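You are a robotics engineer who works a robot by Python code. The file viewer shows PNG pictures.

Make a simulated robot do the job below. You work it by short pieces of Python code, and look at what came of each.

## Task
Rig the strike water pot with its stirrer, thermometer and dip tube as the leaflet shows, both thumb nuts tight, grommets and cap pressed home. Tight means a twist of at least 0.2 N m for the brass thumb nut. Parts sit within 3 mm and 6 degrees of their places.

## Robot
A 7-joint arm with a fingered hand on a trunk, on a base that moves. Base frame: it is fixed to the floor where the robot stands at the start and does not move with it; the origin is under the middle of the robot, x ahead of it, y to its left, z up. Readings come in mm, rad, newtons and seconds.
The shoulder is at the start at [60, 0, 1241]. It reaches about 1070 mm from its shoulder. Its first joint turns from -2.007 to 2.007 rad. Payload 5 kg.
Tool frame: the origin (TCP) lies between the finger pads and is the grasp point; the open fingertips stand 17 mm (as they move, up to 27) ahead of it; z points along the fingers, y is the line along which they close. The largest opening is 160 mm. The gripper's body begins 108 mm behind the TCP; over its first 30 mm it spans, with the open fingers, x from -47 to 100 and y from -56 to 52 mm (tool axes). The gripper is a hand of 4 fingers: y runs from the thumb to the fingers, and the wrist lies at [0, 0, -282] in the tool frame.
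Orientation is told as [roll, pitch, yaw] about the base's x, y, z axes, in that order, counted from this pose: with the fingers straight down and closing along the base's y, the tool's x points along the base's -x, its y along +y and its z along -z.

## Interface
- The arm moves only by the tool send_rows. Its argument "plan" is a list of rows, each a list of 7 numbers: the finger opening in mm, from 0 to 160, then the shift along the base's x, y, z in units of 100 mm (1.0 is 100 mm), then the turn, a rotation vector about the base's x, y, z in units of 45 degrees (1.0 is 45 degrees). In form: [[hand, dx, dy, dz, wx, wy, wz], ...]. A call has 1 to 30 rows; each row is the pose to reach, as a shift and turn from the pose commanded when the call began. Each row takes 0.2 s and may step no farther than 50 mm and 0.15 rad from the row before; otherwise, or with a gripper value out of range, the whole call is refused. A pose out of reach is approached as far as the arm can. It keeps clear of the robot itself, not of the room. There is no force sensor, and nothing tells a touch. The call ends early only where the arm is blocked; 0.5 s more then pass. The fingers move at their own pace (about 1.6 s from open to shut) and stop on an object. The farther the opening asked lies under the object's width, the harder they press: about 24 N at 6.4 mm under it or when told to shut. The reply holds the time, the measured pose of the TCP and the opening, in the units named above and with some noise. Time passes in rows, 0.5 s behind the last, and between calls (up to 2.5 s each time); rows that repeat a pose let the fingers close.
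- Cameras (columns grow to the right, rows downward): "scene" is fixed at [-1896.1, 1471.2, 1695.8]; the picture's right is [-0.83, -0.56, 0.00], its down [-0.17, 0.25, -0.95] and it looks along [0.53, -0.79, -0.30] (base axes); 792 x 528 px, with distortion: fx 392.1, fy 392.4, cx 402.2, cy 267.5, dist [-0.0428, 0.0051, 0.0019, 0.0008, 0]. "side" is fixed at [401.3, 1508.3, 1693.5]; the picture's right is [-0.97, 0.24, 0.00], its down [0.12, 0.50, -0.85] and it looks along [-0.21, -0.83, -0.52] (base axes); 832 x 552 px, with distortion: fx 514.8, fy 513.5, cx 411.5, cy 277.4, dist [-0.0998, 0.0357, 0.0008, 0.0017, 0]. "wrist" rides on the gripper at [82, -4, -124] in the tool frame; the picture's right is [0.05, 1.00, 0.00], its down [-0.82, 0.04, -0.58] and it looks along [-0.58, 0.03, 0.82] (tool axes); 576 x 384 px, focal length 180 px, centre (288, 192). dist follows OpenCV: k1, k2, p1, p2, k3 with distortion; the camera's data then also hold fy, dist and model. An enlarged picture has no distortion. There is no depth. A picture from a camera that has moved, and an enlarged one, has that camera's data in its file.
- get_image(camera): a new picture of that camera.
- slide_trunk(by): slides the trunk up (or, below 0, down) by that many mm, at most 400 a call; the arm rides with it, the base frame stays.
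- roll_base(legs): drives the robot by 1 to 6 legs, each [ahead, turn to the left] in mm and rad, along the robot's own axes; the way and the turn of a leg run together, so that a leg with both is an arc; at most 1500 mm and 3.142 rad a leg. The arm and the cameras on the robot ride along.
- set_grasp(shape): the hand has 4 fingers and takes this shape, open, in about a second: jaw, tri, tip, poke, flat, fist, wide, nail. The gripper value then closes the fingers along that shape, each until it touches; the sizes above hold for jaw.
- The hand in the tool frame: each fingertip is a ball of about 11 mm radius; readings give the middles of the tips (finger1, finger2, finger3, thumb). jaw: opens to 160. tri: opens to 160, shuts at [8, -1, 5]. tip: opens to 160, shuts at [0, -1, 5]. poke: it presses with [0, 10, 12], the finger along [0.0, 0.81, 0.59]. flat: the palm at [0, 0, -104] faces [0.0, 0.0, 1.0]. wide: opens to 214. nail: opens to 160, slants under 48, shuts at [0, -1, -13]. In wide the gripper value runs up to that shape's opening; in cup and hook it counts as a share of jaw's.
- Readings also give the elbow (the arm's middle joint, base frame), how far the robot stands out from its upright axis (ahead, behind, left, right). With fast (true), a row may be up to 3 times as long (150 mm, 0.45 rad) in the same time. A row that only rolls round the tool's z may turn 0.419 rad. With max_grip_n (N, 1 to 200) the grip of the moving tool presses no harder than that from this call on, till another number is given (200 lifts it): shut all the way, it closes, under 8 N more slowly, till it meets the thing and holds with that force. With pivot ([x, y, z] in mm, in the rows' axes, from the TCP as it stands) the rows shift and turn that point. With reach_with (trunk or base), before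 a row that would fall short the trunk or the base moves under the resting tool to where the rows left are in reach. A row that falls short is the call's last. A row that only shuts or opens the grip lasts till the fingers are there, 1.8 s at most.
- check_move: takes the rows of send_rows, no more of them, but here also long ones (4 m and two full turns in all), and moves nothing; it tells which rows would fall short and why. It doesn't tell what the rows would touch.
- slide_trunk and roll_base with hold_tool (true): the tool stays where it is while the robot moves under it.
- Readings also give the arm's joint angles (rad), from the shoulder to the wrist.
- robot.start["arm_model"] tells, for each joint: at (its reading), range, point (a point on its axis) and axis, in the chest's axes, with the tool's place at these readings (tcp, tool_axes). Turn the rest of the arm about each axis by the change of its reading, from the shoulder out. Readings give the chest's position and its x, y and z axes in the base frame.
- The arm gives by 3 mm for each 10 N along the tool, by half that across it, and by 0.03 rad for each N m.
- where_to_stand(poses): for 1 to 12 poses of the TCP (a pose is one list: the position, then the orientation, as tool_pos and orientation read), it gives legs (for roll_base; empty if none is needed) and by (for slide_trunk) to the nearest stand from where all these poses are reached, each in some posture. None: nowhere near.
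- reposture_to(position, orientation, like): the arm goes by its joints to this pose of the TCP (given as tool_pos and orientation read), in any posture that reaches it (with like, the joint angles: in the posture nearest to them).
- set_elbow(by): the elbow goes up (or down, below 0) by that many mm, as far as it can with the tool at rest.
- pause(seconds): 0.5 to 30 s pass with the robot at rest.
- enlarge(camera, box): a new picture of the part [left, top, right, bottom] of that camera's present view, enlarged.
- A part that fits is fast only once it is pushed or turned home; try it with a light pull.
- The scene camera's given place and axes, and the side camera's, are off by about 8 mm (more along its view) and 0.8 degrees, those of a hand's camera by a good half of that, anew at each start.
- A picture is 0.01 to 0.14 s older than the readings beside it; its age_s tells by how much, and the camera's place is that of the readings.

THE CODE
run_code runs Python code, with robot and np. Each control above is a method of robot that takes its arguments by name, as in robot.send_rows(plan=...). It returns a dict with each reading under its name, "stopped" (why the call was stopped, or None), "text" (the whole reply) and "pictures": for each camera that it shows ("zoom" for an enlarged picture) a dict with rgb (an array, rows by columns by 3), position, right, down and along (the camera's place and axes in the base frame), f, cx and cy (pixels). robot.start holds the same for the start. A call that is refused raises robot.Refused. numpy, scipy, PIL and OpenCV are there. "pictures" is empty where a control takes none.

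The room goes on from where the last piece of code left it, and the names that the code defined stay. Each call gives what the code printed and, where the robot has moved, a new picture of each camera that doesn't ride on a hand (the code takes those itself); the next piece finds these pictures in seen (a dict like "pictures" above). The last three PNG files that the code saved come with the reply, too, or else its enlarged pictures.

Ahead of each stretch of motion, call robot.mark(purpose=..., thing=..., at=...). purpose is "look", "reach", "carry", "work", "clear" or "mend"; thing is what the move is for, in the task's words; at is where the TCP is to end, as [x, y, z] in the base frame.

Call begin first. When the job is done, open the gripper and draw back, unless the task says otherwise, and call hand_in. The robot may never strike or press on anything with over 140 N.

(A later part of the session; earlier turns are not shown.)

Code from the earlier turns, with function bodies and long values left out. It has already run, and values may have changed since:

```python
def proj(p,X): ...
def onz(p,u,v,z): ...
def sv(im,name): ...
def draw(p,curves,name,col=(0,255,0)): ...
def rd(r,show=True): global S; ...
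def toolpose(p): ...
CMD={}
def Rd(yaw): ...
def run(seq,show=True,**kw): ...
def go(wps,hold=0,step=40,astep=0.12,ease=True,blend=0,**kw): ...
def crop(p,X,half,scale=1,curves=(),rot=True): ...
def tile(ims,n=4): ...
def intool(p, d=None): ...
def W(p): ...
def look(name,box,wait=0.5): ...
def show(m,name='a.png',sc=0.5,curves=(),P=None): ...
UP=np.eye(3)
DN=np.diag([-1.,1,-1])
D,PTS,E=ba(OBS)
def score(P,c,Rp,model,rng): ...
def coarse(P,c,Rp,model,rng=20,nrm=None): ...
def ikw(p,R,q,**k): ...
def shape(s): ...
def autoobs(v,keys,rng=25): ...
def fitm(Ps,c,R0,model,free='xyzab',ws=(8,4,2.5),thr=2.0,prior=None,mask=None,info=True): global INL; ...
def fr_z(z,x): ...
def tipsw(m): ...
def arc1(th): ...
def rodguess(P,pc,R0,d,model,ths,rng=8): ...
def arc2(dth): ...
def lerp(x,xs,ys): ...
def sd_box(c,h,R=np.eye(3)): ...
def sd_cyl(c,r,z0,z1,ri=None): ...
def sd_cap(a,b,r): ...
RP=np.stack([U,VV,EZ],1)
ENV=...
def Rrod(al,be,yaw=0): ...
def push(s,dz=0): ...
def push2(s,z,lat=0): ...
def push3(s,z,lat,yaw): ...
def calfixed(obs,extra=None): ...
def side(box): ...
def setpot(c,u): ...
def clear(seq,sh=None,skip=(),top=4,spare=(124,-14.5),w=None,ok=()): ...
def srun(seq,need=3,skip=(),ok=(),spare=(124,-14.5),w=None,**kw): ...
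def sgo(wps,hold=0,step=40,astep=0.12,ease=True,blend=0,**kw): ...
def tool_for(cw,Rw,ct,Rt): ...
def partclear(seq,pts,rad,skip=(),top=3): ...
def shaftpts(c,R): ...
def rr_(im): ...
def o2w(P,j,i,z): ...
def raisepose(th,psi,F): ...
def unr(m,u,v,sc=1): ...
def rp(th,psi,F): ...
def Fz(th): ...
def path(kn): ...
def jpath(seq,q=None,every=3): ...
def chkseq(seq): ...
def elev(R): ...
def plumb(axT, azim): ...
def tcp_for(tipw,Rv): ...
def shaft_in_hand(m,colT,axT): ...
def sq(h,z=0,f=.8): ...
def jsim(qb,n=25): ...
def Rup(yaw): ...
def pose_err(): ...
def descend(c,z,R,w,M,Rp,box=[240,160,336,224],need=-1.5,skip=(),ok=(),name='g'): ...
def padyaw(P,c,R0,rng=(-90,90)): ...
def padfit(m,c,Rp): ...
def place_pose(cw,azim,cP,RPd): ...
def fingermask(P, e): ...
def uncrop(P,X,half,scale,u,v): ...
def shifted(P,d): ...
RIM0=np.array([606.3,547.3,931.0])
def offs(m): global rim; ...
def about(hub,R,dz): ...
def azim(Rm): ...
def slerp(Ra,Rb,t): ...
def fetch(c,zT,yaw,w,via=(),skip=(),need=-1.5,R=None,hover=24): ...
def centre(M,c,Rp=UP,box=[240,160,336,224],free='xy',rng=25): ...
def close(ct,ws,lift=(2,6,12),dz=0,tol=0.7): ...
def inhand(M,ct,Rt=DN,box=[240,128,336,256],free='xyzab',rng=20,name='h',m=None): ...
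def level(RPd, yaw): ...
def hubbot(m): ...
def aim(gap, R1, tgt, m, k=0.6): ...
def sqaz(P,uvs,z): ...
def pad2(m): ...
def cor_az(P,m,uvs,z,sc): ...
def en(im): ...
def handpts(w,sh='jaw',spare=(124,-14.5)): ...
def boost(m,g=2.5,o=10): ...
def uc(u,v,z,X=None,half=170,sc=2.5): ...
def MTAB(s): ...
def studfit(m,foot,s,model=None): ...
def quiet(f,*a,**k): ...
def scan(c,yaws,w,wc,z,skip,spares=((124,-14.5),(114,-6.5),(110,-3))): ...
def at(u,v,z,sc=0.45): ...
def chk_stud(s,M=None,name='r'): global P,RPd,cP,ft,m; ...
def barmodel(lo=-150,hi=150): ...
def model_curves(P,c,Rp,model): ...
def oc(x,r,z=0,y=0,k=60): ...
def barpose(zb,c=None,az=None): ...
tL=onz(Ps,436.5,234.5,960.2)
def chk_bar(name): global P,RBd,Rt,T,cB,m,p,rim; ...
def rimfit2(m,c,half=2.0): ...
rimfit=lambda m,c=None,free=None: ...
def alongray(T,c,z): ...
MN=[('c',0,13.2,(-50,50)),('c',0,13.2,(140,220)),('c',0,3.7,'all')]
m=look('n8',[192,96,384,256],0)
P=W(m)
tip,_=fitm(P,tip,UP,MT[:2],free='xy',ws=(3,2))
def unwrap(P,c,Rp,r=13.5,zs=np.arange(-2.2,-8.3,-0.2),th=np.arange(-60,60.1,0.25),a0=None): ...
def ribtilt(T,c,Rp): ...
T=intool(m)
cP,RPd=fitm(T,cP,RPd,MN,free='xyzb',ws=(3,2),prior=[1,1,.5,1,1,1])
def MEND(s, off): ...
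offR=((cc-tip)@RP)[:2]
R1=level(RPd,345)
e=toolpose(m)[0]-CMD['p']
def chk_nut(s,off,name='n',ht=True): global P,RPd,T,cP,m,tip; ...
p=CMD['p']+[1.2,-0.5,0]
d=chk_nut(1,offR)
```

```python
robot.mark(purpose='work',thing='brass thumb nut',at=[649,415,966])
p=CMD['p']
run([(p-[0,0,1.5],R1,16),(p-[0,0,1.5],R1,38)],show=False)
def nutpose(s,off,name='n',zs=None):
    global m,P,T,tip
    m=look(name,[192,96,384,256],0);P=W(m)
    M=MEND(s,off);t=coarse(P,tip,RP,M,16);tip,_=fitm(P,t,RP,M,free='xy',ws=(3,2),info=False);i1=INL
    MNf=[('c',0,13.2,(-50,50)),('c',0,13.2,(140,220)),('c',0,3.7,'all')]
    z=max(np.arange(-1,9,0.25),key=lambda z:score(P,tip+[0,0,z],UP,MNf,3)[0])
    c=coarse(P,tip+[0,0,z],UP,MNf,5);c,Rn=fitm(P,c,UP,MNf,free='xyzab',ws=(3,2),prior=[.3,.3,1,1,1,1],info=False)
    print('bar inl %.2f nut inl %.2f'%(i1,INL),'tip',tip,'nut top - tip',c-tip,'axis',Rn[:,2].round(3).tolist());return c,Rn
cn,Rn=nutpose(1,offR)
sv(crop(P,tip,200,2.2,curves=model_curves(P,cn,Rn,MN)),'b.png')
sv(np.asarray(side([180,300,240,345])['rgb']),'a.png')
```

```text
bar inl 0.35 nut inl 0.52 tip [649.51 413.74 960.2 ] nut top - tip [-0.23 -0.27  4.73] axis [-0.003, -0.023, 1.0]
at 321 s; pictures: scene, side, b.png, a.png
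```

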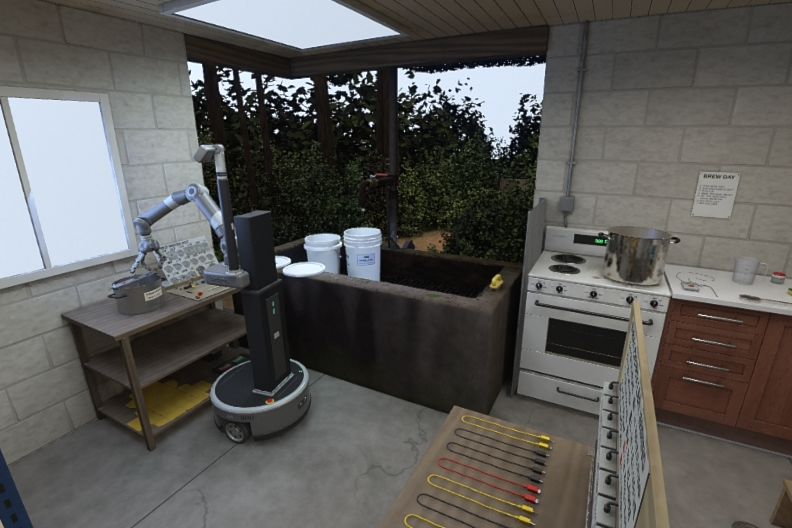

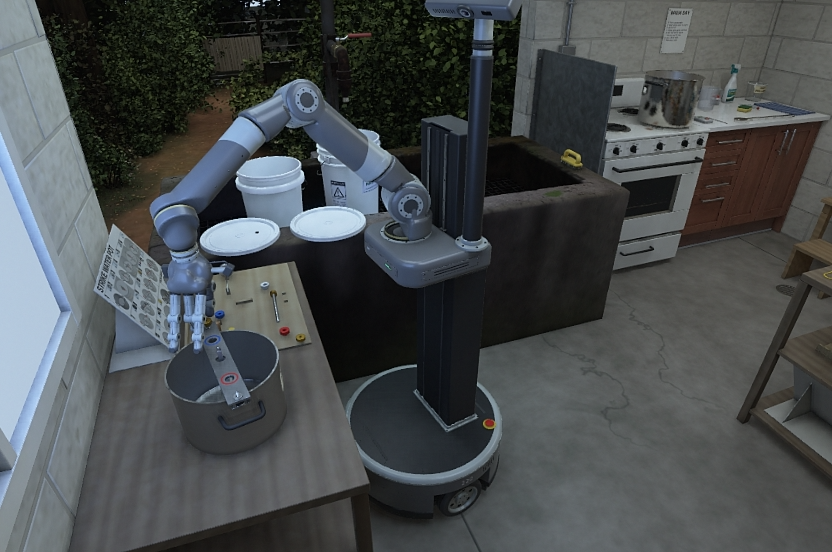

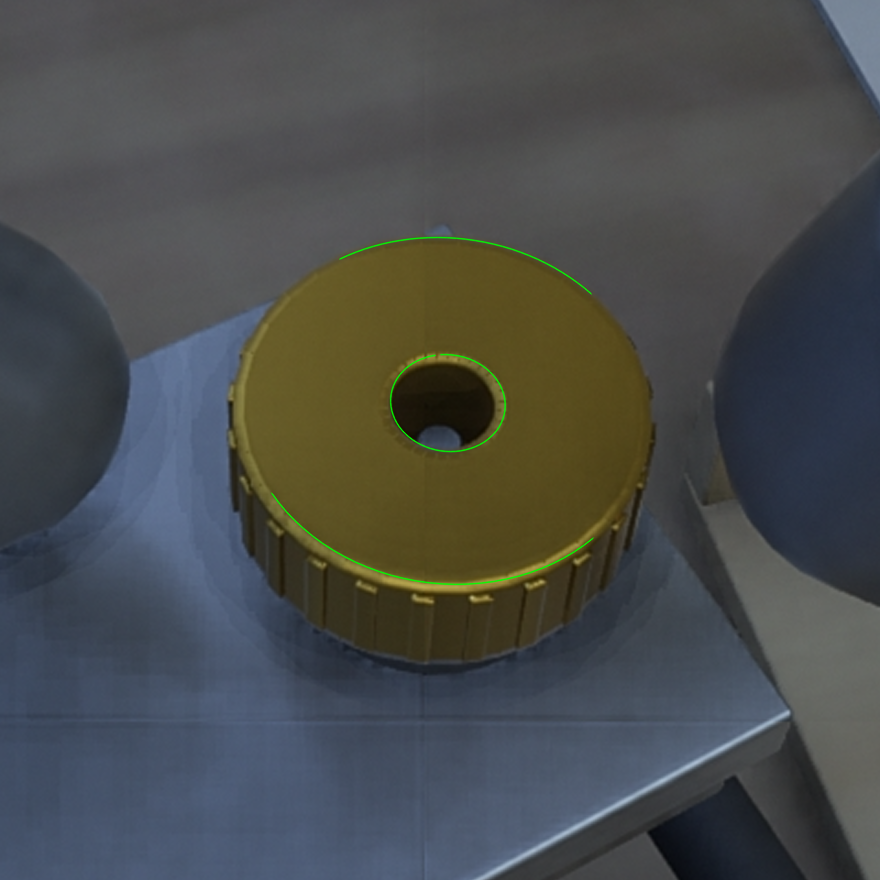

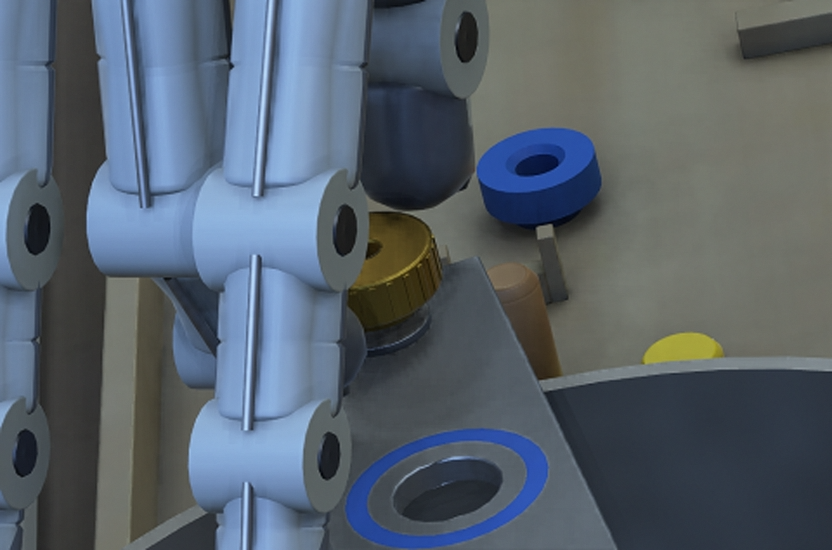

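```python
ENV['shaft']=sd_cyl(RIM0,7.2,770,979)
e=toolpose(m)[0]-CMD['p'];ax_c=(tip-0.6*e)[:2];print(ax_c)
NC=np.array([0.2,-1.5,0])
def nutrow(yaw,z,w,c=None): R=Rd(yaw);return (np.r_[ax_c if c is None else c,z]-R@NC,R,w)
def stroke(y0,y1,z0,z1,w,da=21,c=None):
    T_=abs(y1-y0)/da;n=int(np.ceil(T_));v=np.zeros(1)
    while v.sum()<T_: n+=1;v=np.minimum(1,np.minimum((np.arange(n)+1)/2,(n-np.arange(n))/2))
    u=np.cumsum(v)/v.sum();return [nutrow(y0+(y1-y0)*t,z0+(z1-z0)*t,w,c) for t in u]
seq=stroke(345,110,963.8,963.0,16)
clear(seq,spare=(95,4),skip=('studR','rubSR'),w=26);chkseq(seq[:8]);jpath(seq,every=4)
run([nutrow(345,963.8,38)],show=False)
m=look('n',[240,160,336,224],0);T=intool(m);p_,R_=toolpose(m)
ct=coarse(T,(cn-p_)@R_,DN,MN,20);ct,_=fitm(T,ct,DN,MN,free='xy',ws=(3,2))
show(m,'a.png',1,curves=model_curves(T,ct,DN,MN),P=T)
```

```text
[649.91 413.02]
  clear: f2-bar 1.0@12, th-bar 2.1@10, f1-bar 14.5@0, f2-tabR 15.0@11
every row is in reach
fingertips at the last pose, as now bent (base frame): [[716.0, 305.0, 976.0], [659.0, 384.0, 957.0], [658.0, 290.0, 972.0], [640.0, 442.0, 959.0]]
[[ 0.3   0.66  0.54  1.58 -0.71  1.18 -0.83]
 [ 0.12  0.61  0.28  1.58 -0.5   1.14  0.41]
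 [-0.08  0.59 -0.01  1.59 -0.3   1.12  1.64]
 [-0.28  0.61 -0.28  1.59 -0.11  1.13  2.7 ]]
  fit [ 1.54 -1.91 -1.88] axis [0.0, 0.0, -1.0]   inl 0.23 rms 0.43
at 321 s; pictures: scene, side, a.png
```

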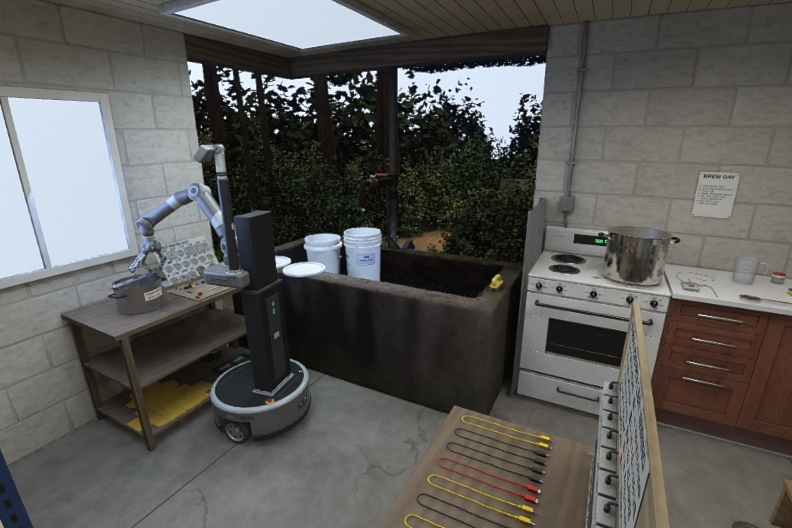

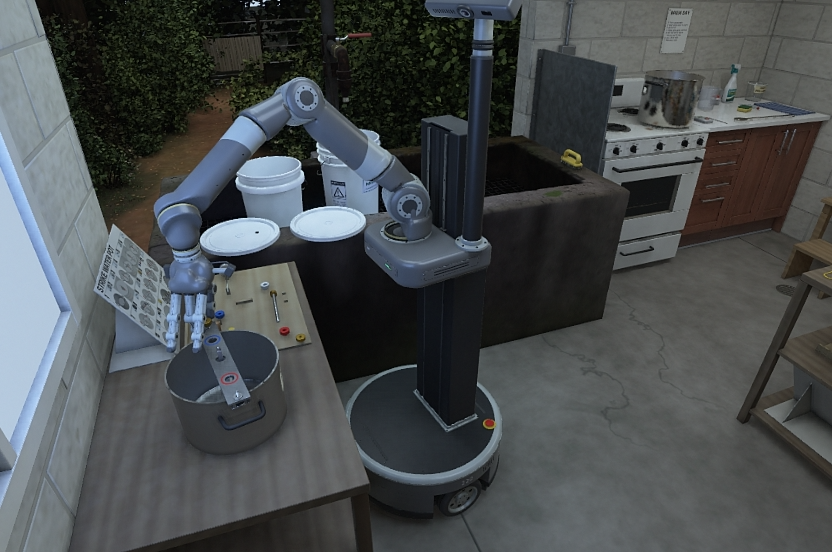

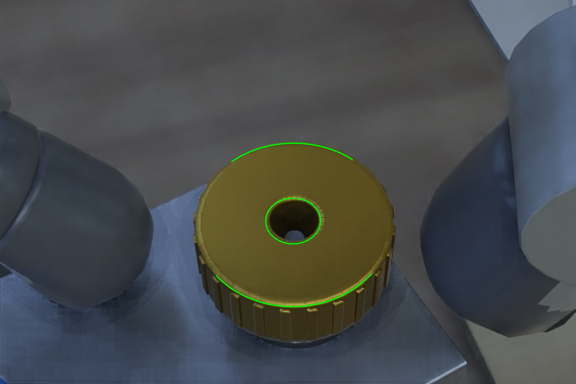

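```python
ax_c=ax_c+(Rd(345)@np.array([0.8,-0.2,0]))[:2]
r=run([nutrow(345,963.8,w) for w in (31,16)],show=False);print(r['fingertips'],r['width'])
seq=stroke(345,110,963.8,963.2,16,da=18)
try: r=run(seq)
except robot.Refused as ex:
    print('refused',ex);r=run(stroke(345,110,963.8,963.2,16,da=8.4))
print(r['fingertips'])
cn,Rn=nutpose(1,offR)
p_,R_=toolpose(m);print('nut in tool',(cn-p_)@R_)
sv(crop(P,tip,200,2.2,curves=model_curves(P,cn,Rn,MN)+model_curves(P,tip,RP,MEND(1,offR))),'b.png')
Ps=side([205,370,265,420]);sv(draw(Ps,[tL],None),'a.png')
```

```text
[[30.0, 109.0, -3.6], [-0.7, 17.4, 4.6], [-30.0, 110.4, -2.7], [0.4, -24.7, 3.3]] 24.6
t 326.9 pos [648.0, 413.0, 963.4] ori [0.001, -0.002, 1.918] w 23.3 q [-0.29, 0.609, -0.288, 1.595, -0.106, 1.134, 2.698]  
 cam-tool [648.34 413.79 962.34] err [ 0.73  1.08 -0.86] rot err mrad [ 1.68  3.42 -3.17]
[[29.3, 96.3, 5.2], [0.2, 17.3, 5.1], [-29.8, 95.2, 4.5], [-0.1, -23.3, 3.0]]
bar inl 0.37 nut inl 0.32 tip [650.66 414.08 960.2 ] nut top - tip [-0.71  0.38  3.34] axis [0.0, -0.023, 1.0]
nut in tool [-0.1  -1.74 -1.21]
at 327 s; pictures: scene, side, b.png, a.png
```

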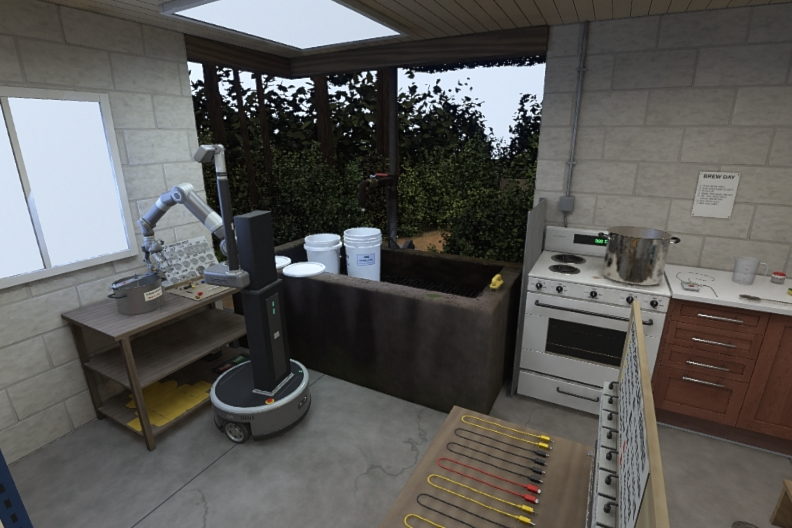

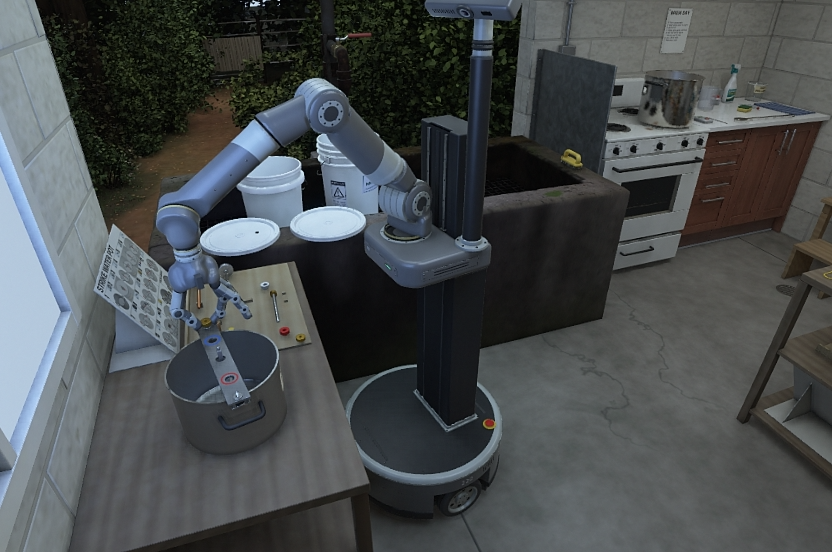

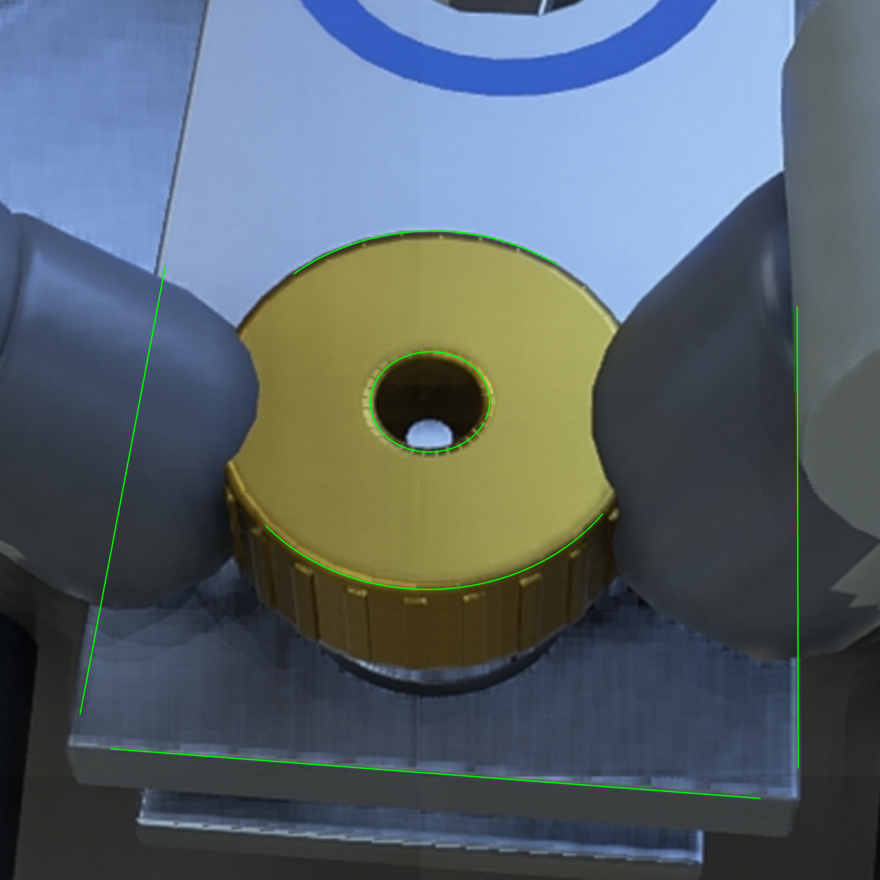

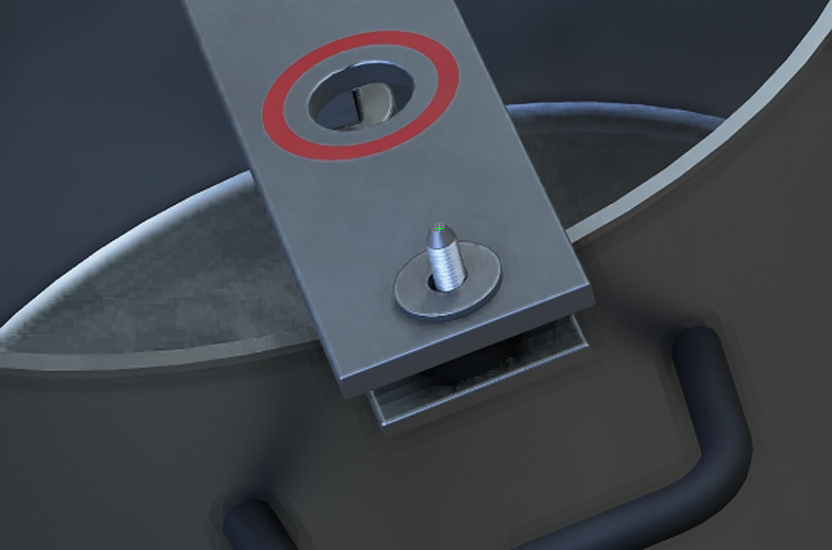

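```python
SB=[188,308,228,338]
H=[side(SB)];HW=[m]
def cycle(y0,y1,z0,z1,da=20):
    ynow=CMD['yaw'];znow=CMD['p'][2]
    run([nutrow(ynow,znow,37)]+stroke(ynow,y0,znow,z0,37,da=23.5)+[nutrow(y0,z0,16)],show=False)
    r=run(stroke(y0,y1,z0,z1,16,da=da));CMD['yaw']=y1;print(r['fingertips']);return r
CMD['yaw']=110
clear(stroke(110,350,963,963,37),skip=('studR','rubSR','bar'))
cycle(350,110,963.2,962.6)
cn,Rn=nutpose(1,offR);HW.append(m);H.append(side(SB))
p_,R_=toolpose(m);print('nut in tool',(cn-p_)@R_)
sv(tile([crop(intool(q),[0,-1.7,0],130,2.5) for q in HW],2),'b.png')
sv(tile([np.asarray(h['rgb']) for h in H],2),'a.png')
```

```text
clear: f2-pot 14.8@10, f2-tabR 15.3@11, th-pot 15.8@1, th-tabR 15.9@6
t 336.0 pos [648.2, 412.7, 963.3] ori [-0.004, 0.005, 1.916] w 23.0 q [-0.295, 0.606, -0.29, 1.602, -0.108, 1.122, 2.71]  
 cam-tool [649.02 412.87 962.01] err [ 1.41  0.17 -0.59] rot err mrad [-1.75 -5.03 -3.67]
[[29.9, 99.8, 3.1], [0.0, 19.2, 4.8], [-30.1, 104.8, -0.1], [-0.1, -23.1, 2.8]]
bar inl 0.40 nut inl 0.33 tip [651.51 412.73 960.2 ] nut top - tip [-0.8   0.16  2.96] axis [0.002, -0.018, 1.0]
nut in tool [ 0.56 -1.6  -1.14]
at 336 s; pictures: scene, side, b.png, a.png
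```

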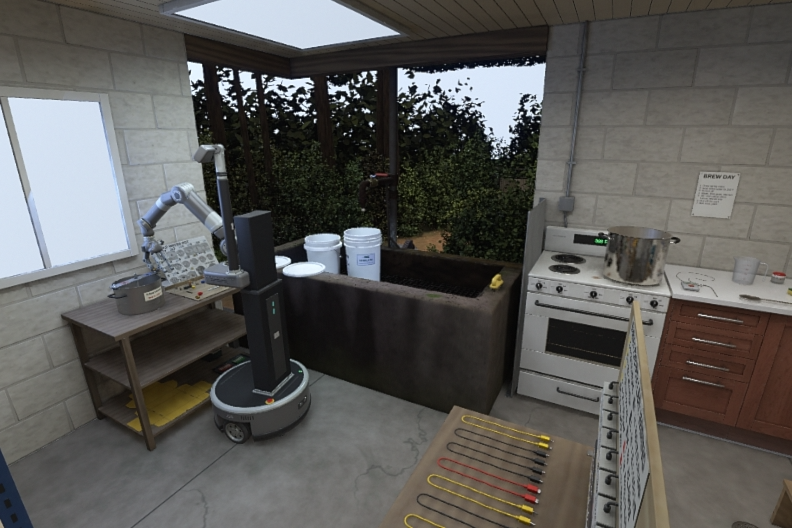

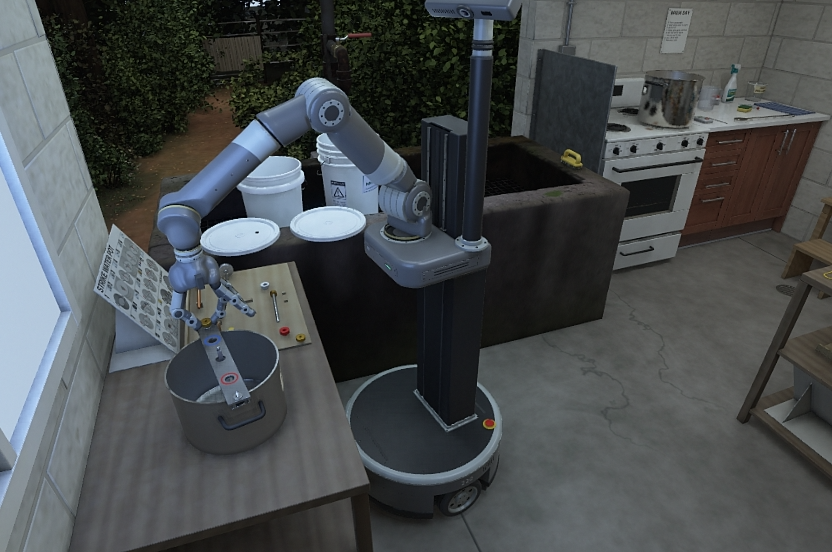

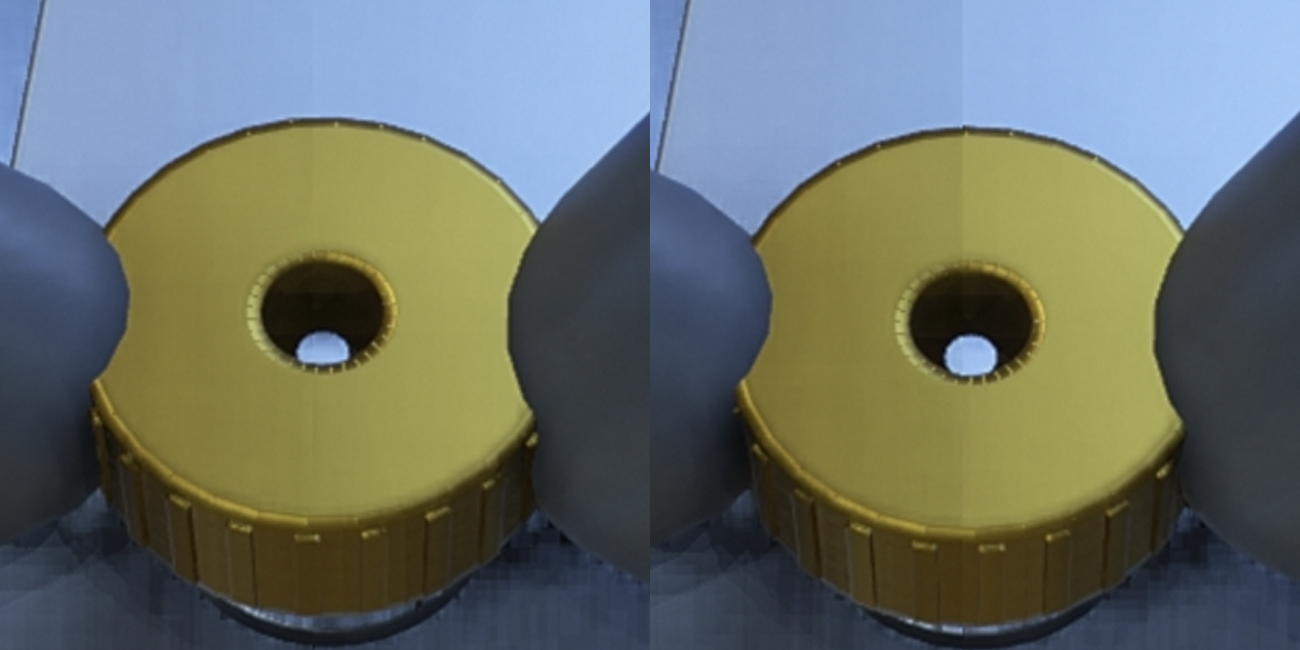

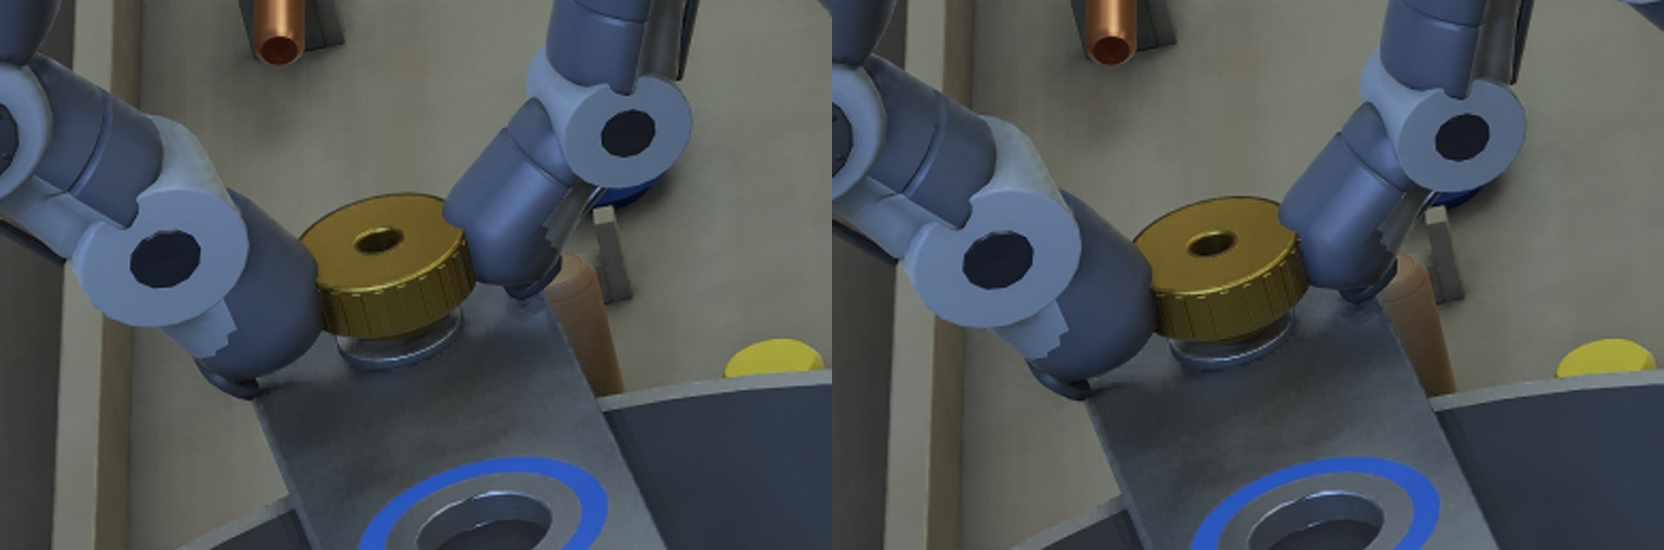

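```python
def depth(m,z0=3.0,show_=False):
    T=intool(m);p_,R_=toolpose(m);Rv=R_.T@UP
    c=coarse(T,np.array([0.3,-1.7,-1.]),Rv,MN,25)
    M=[('c',0,13.25,(150,210)),('c',-0.3,13.3,(-50,50)),('c',-0.4,3.5,'all')]
    c,_=fitm(T,c,Rv,[('c',-0.3,13.3,(135,225)),('c',-0.4,3.5,'all')],free='xy',ws=(3,2),info=False)
    M2=[('c',0,1.45,(100,260))]
    sc=[(score(T,c-z*Rv[:,2],Rv,M2,0)[0],z) for z in np.arange(-1.5,6,0.05)];z=max(sc)[1]
    return z,crop(T,c,50,6,curves=model_curves(T,c,Rv,M)+model_curves(T,c-z*Rv[:,2],Rv,M2))
o=[depth(q) for q in HW];print([q[0] for q in o]);sv(tile([q[1] for q in o],2),'b.png')
# heights from the side camera
def nutz(Ps):
    cs=onz(Ps,379,241,963.5);c,_=fitm(Ps,coarse(Ps,cs,UP,[('c',0,13.3,'all'),('c',0,3.6,'all')],10),UP,[('c',0,13.3,(120,240)),('c',0,3.6,'all')],free='xy',ws=(3,2),info=False);return proj(Ps,c)
print([nutz(h) for h in H], proj(H[0],[650,414,963])-proj(H[0],[650,414,964]))
```

```text
[np.float64(5.350000000000006), np.float64(4.750000000000005)]
[array([378.15, 243.76]), array([379.82, 246.62])] [1.33 4.91]
at 336 s; pictures: b.png
```

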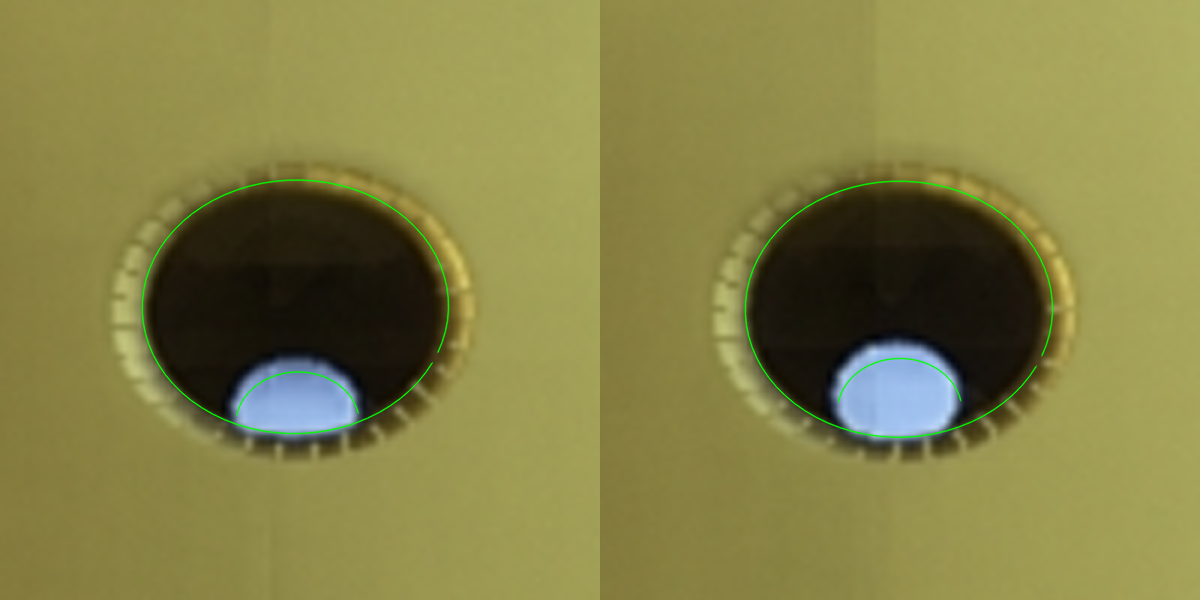

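```python
Ps=H[-1]
c0=onz(Ps,379.8,246.6,964.0)
cw_=c0*[1,1,0]+[0,0,946.8]
im=crop(Ps,c0-[0,0,8],130,3.5,curves=model_curves(Ps,c0,UP,[('c',0,13.3,'all'),('c',0,3.6,'all'),('c',-9.5,13.6,(-90,90))])+model_curves(Ps,cw_,UP,[('c',0,9.9,(-100,100)),('c',-1.8,9.9,(-90,90))]),rot=False)
sv(im,'a.png');print(c0)
Pn=side([290,325,312,347]);cN=onz(Pn,*proj(Pn,PTS['nutN']),782.3)
cN=coarse(Pn,PTS['nutN'],UP,[('c',0,13.3,'all'),('c',0,3.6,'all')],30)
sv(crop(Pn,cN-[0,0,6],130,3.5,curves=model_curves(Pn,cN,UP,[('c',0,13.3,'all'),('c',0,3.6,'all'),('c',-9.5,13.6,(-90,90)),('c',-13.7,8,(-90,90))]),rot=False),'b.png')
```

```text
[650.1  414.35 964.  ]
at 336 s; pictures: a.png, b.png
```

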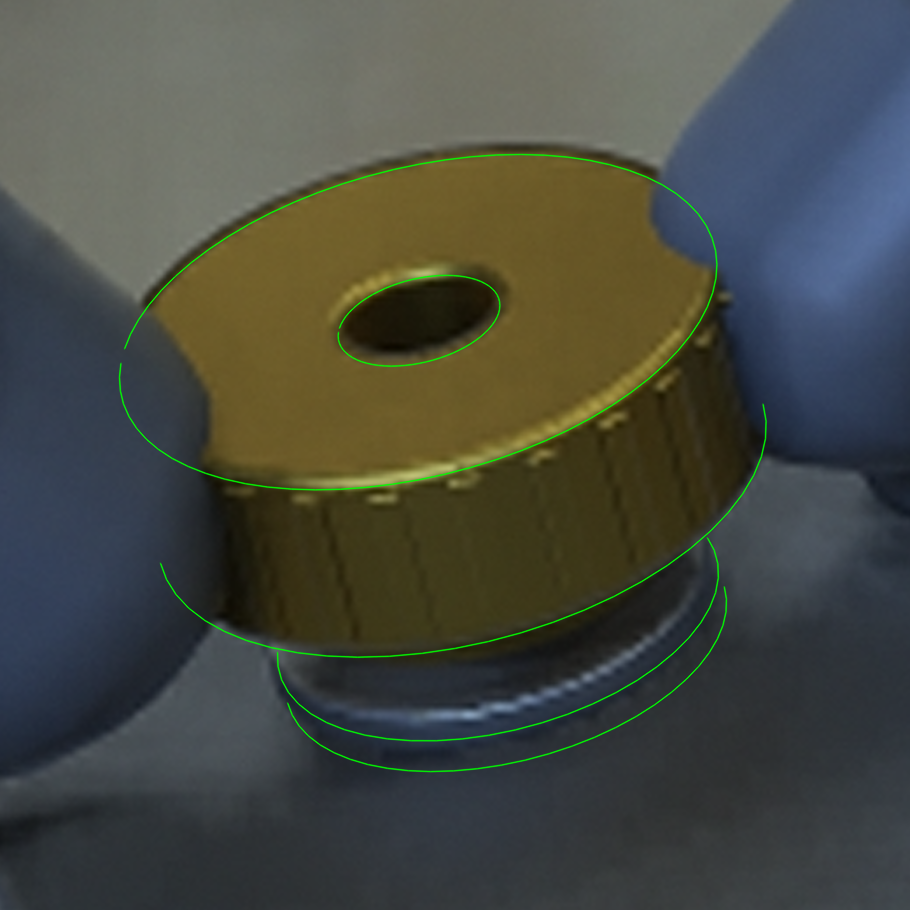

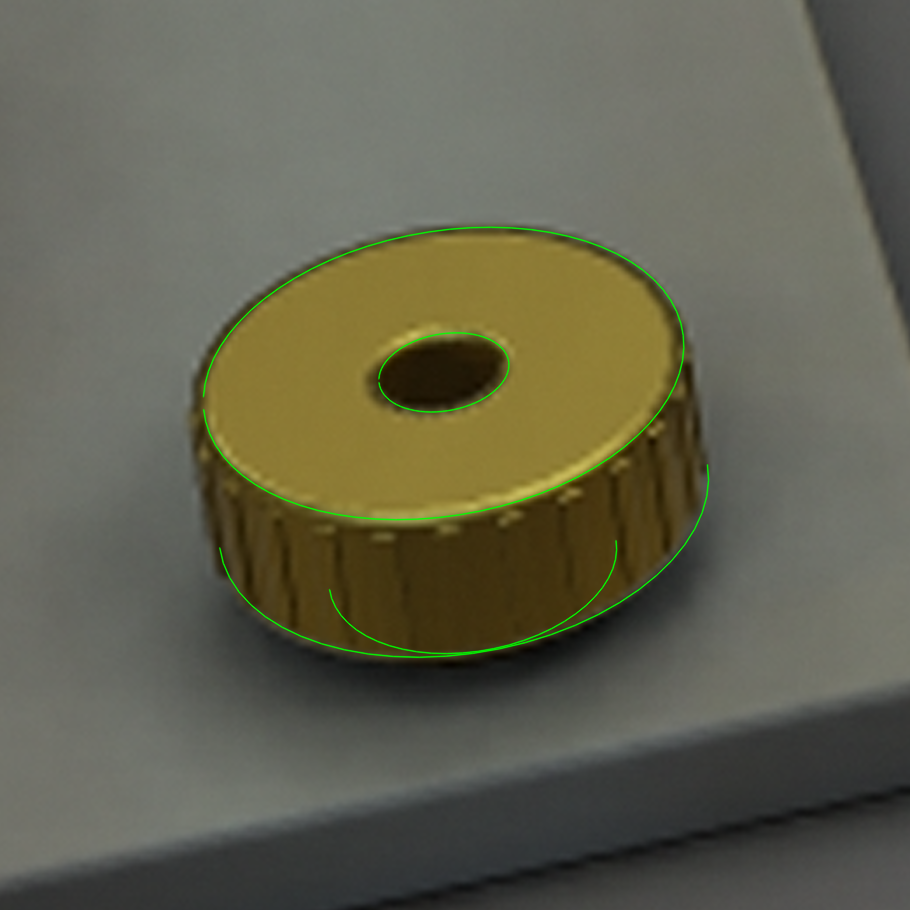

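```python
def ribphase(m):
    T=intool(m);p_,R_=toolpose(m);Rv=fr_z(R_.T@UP[:,2],[1,0,0])
    c=coarse(T,np.array([0.3,-1.7,-0.5]),Rv,MN,25);c,_=fitm(T,c,Rv,[('c',-0.3,13.3,(135,225)),('c',-0.4,3.5,'all')],free='xy',ws=(3,2),info=False)
    th=np.arange(-45,45,0.25);im=unwrap(T,c,Rv,zs=np.arange(-1.0,-2.0,-0.1),th=th,a0=0).max(0)
    im=im-np.convolve(np.pad(im,30,'edge'),np.ones(61)/61,'valid');f=(im*np.hanning(len(im))*np.exp(-1j*np.radians(th)*24)).sum()
    return round(float(-np.degrees(np.angle(f))/24),2),c.round(2).tolist()
def potshift():
    Ps=side([205,370,265,420]);M=[('c',0,9.9,(-100,100)),('l',(-14.3,-21,-1.8),(-14.3,21,-1.8)),('l',(-12,23.4,-1.8),(25,23.4,-1.8)),('l',(-12,-23.4,-1.8),(25,-23.4,-1.8))]
    c=coarse(Ps,tL*[1,1,0]+[0,0,946.8],RP,M,40);c,Rq=fitm(Ps,c,RP,M,free='xyc',ws=(4,2),info=False);return c[:2].round(1).tolist(),round(azim(Rq),1)
print([ribphase(q) for q in HW],potshift())
for k in range(2):
    cycle(350,110,962.8,962.3)
    m=look('n',[192,96,384,256],0);HW.append(m);H.append(side(SB));print(ribphase(m),potshift(),nutz(H[-1]))
sv(tile([crop(intool(q),[0,-1.7,0],130,2.5) for q in HW[-2:]],2),'b.png')
sv(tile([np.asarray(h['rgb']) for h in H[-2:]],2),'a.png')
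```

```text
[(-1.74, [-0.36, -1.81, -0.5]), (6.78, [-0.19, -1.61, -0.5])] ([566.8, 680.4], np.float64(-72.4))
t 345.3 pos [649.4, 411.5, 963.0] ori [-0.004, 0.0, 1.913] w 24.0 q [-0.278, 0.606, -0.271, 1.6, -0.119, 1.121, 2.717]  
 cam-tool [648.99 413.15 961.17] err [ 1.38  0.45 -1.13] rot err mrad [ 1.81 -2.09 -8.05]
[[29.1, 102.7, 2.3], [-0.4, 20.2, 5.6], [-29.8, 108.5, -2.4], [0.1, -23.8, 3.3]]
(7.33, [-0.95, -1.43, -0.5]) ([567.0, 680.1], np.float64(-72.5)) [381.17 246.21]
t 354.2 pos [646.7, 416.5, 961.8] ori [0.003, -0.004, 1.924] w 22.2 q [-0.286, 0.609, -0.279, 1.597, -0.108, 1.131, 2.697]  
 cam-tool [648.04 416.71 961.33] err [ 0.43  4.   -0.97] rot err mrad [2.97 3.4  7.46]
[[30.8, 94.1, 5.6], [0.0, 13.4, 4.1], [-30.1, 93.1, 4.6], [0.2, -23.1, 3.6]]
fit lost
(-1.75, [-3.89, -0.56, -0.48]) ([571.9, 673.0], np.float64(-72.9)) [383.84 250.32]
at 354 s; pictures: scene, side, b.png, a.png
```

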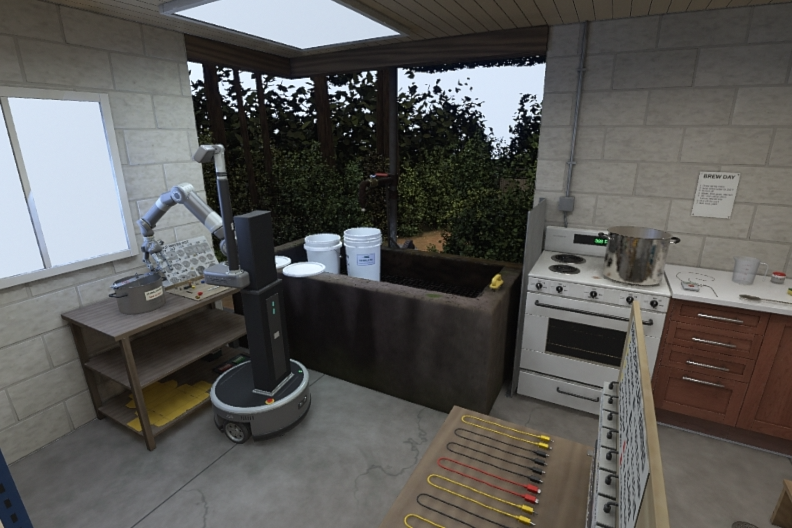

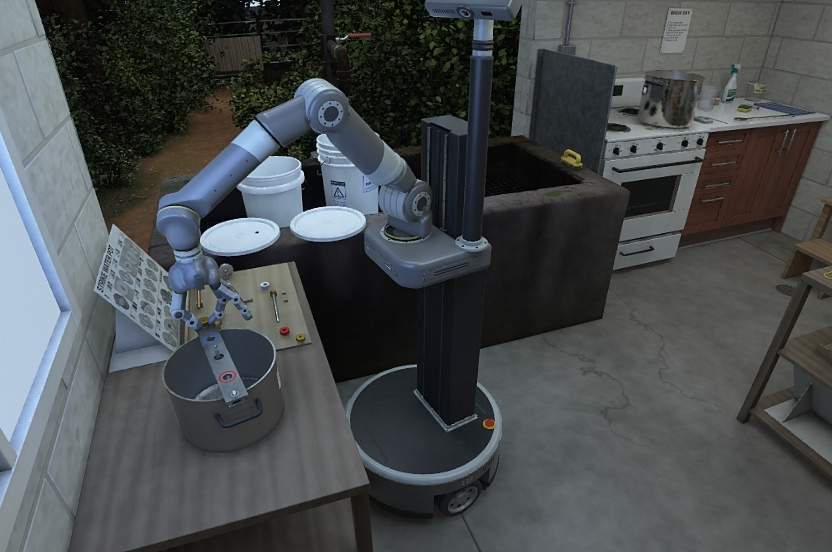

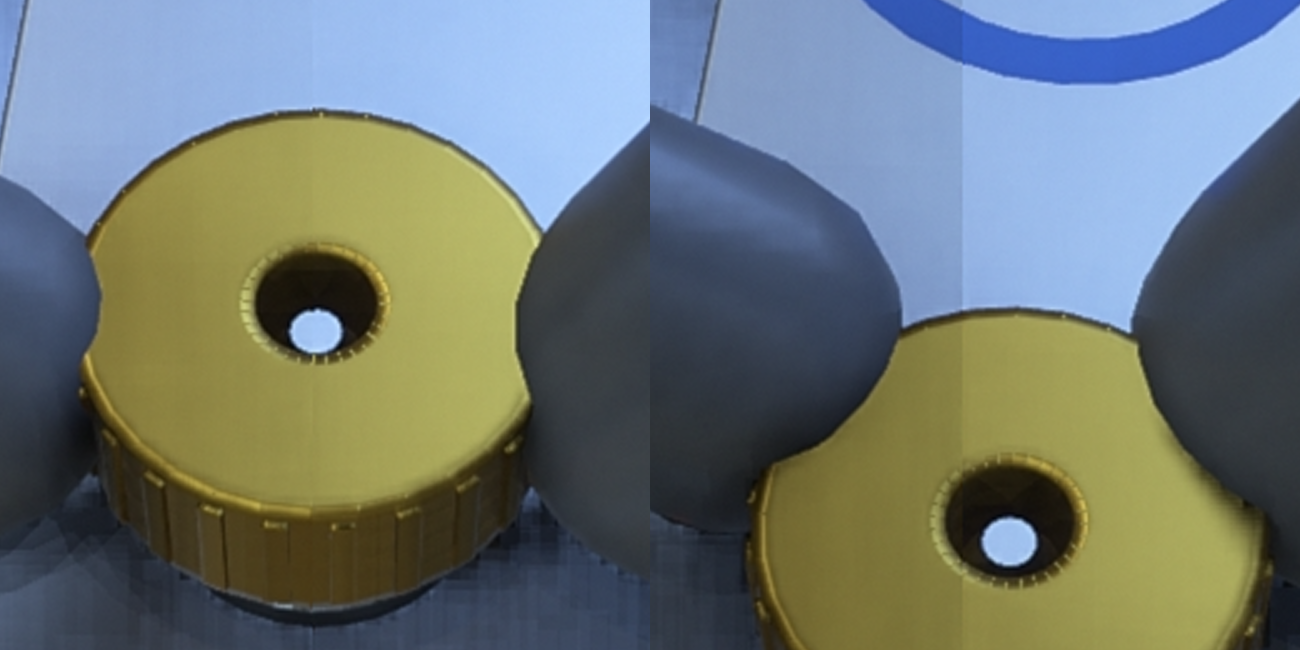

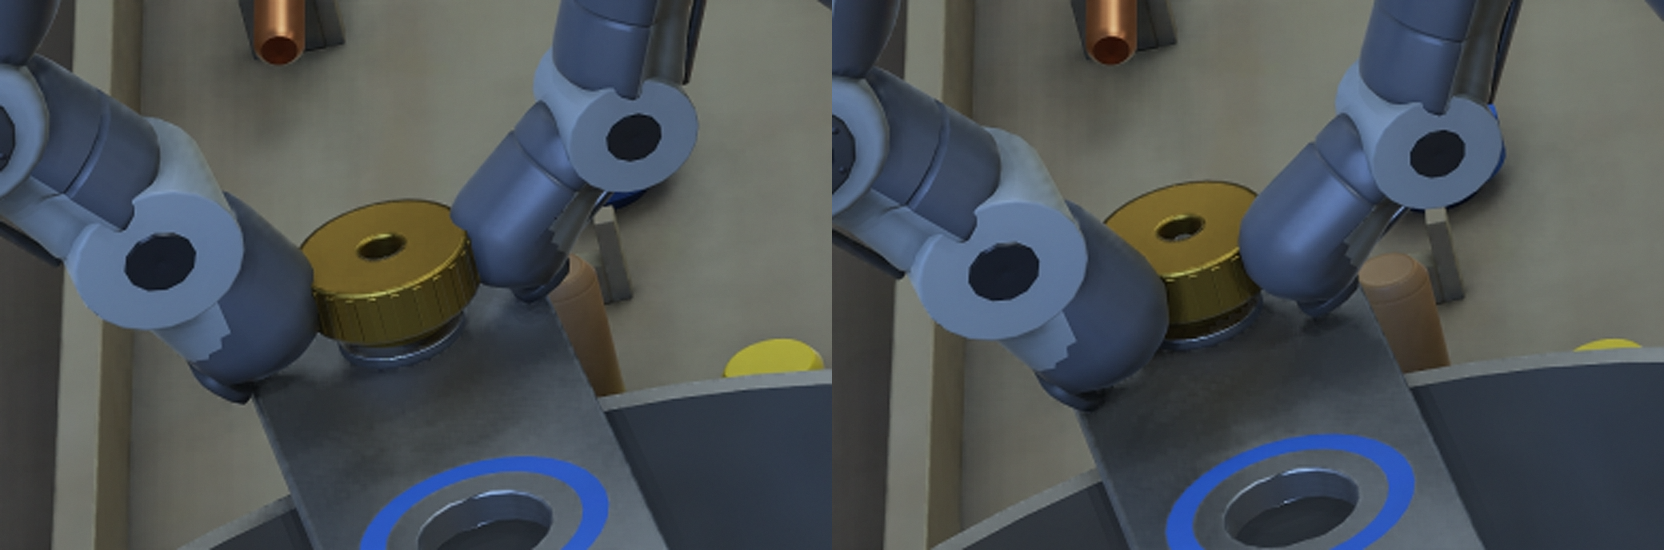

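```python
print(S['fingertips'])
robot.mark(purpose='work',thing='brass thumb nut',at=[652,405,962])
run([(CMD['p'],CMD['R'],40)])
m=look('n9',[32,0,544,384],0);P=W(m);p_,R_=toolpose(m)
cn=coarse(P,np.array([654,405,962.5]),UP,MN,50);cn,_=fitm(P,cn,UP,[('c',-0.3,13.3,(135,225)),('c',-0.4,3.5,'all')],free='xy',ws=(3,2));print('nut',cn,(cn-p_)@R_)
sL=potshift();print(sL)
show(m,'a.png',0.45)
sv(np.asarray(side([193,310,219,332])['rgb']),'b.png')
```

```text
[[30.8, 94.1, 5.6], [0.0, 13.4, 4.1], [-30.1, 93.1, 4.6], [0.2, -23.1, 3.6]]
t 355.8 pos [647.2, 412.4, 960.7] ori [0.003, -0.002, 1.926] w 40.9 q [-0.286, 0.609, -0.281, 1.599, -0.112, 1.131, 2.698]  
 cam-tool [646.55 413.81 961.03] err [-1.06  1.1  -1.27] rot err mrad [-1.24  4.    3.69]
  fit [655.77 406.1  962.5 ] axis [0.0, 0.0, 1.0]   inl 0.52 rms 0.35
nut [655.77 406.1  962.5 ] [10.42 -5.99 -1.49]
([571.9, 673.0], np.float64(-72.9))
at 356 s; pictures: scene, side, a.png, b.png
```

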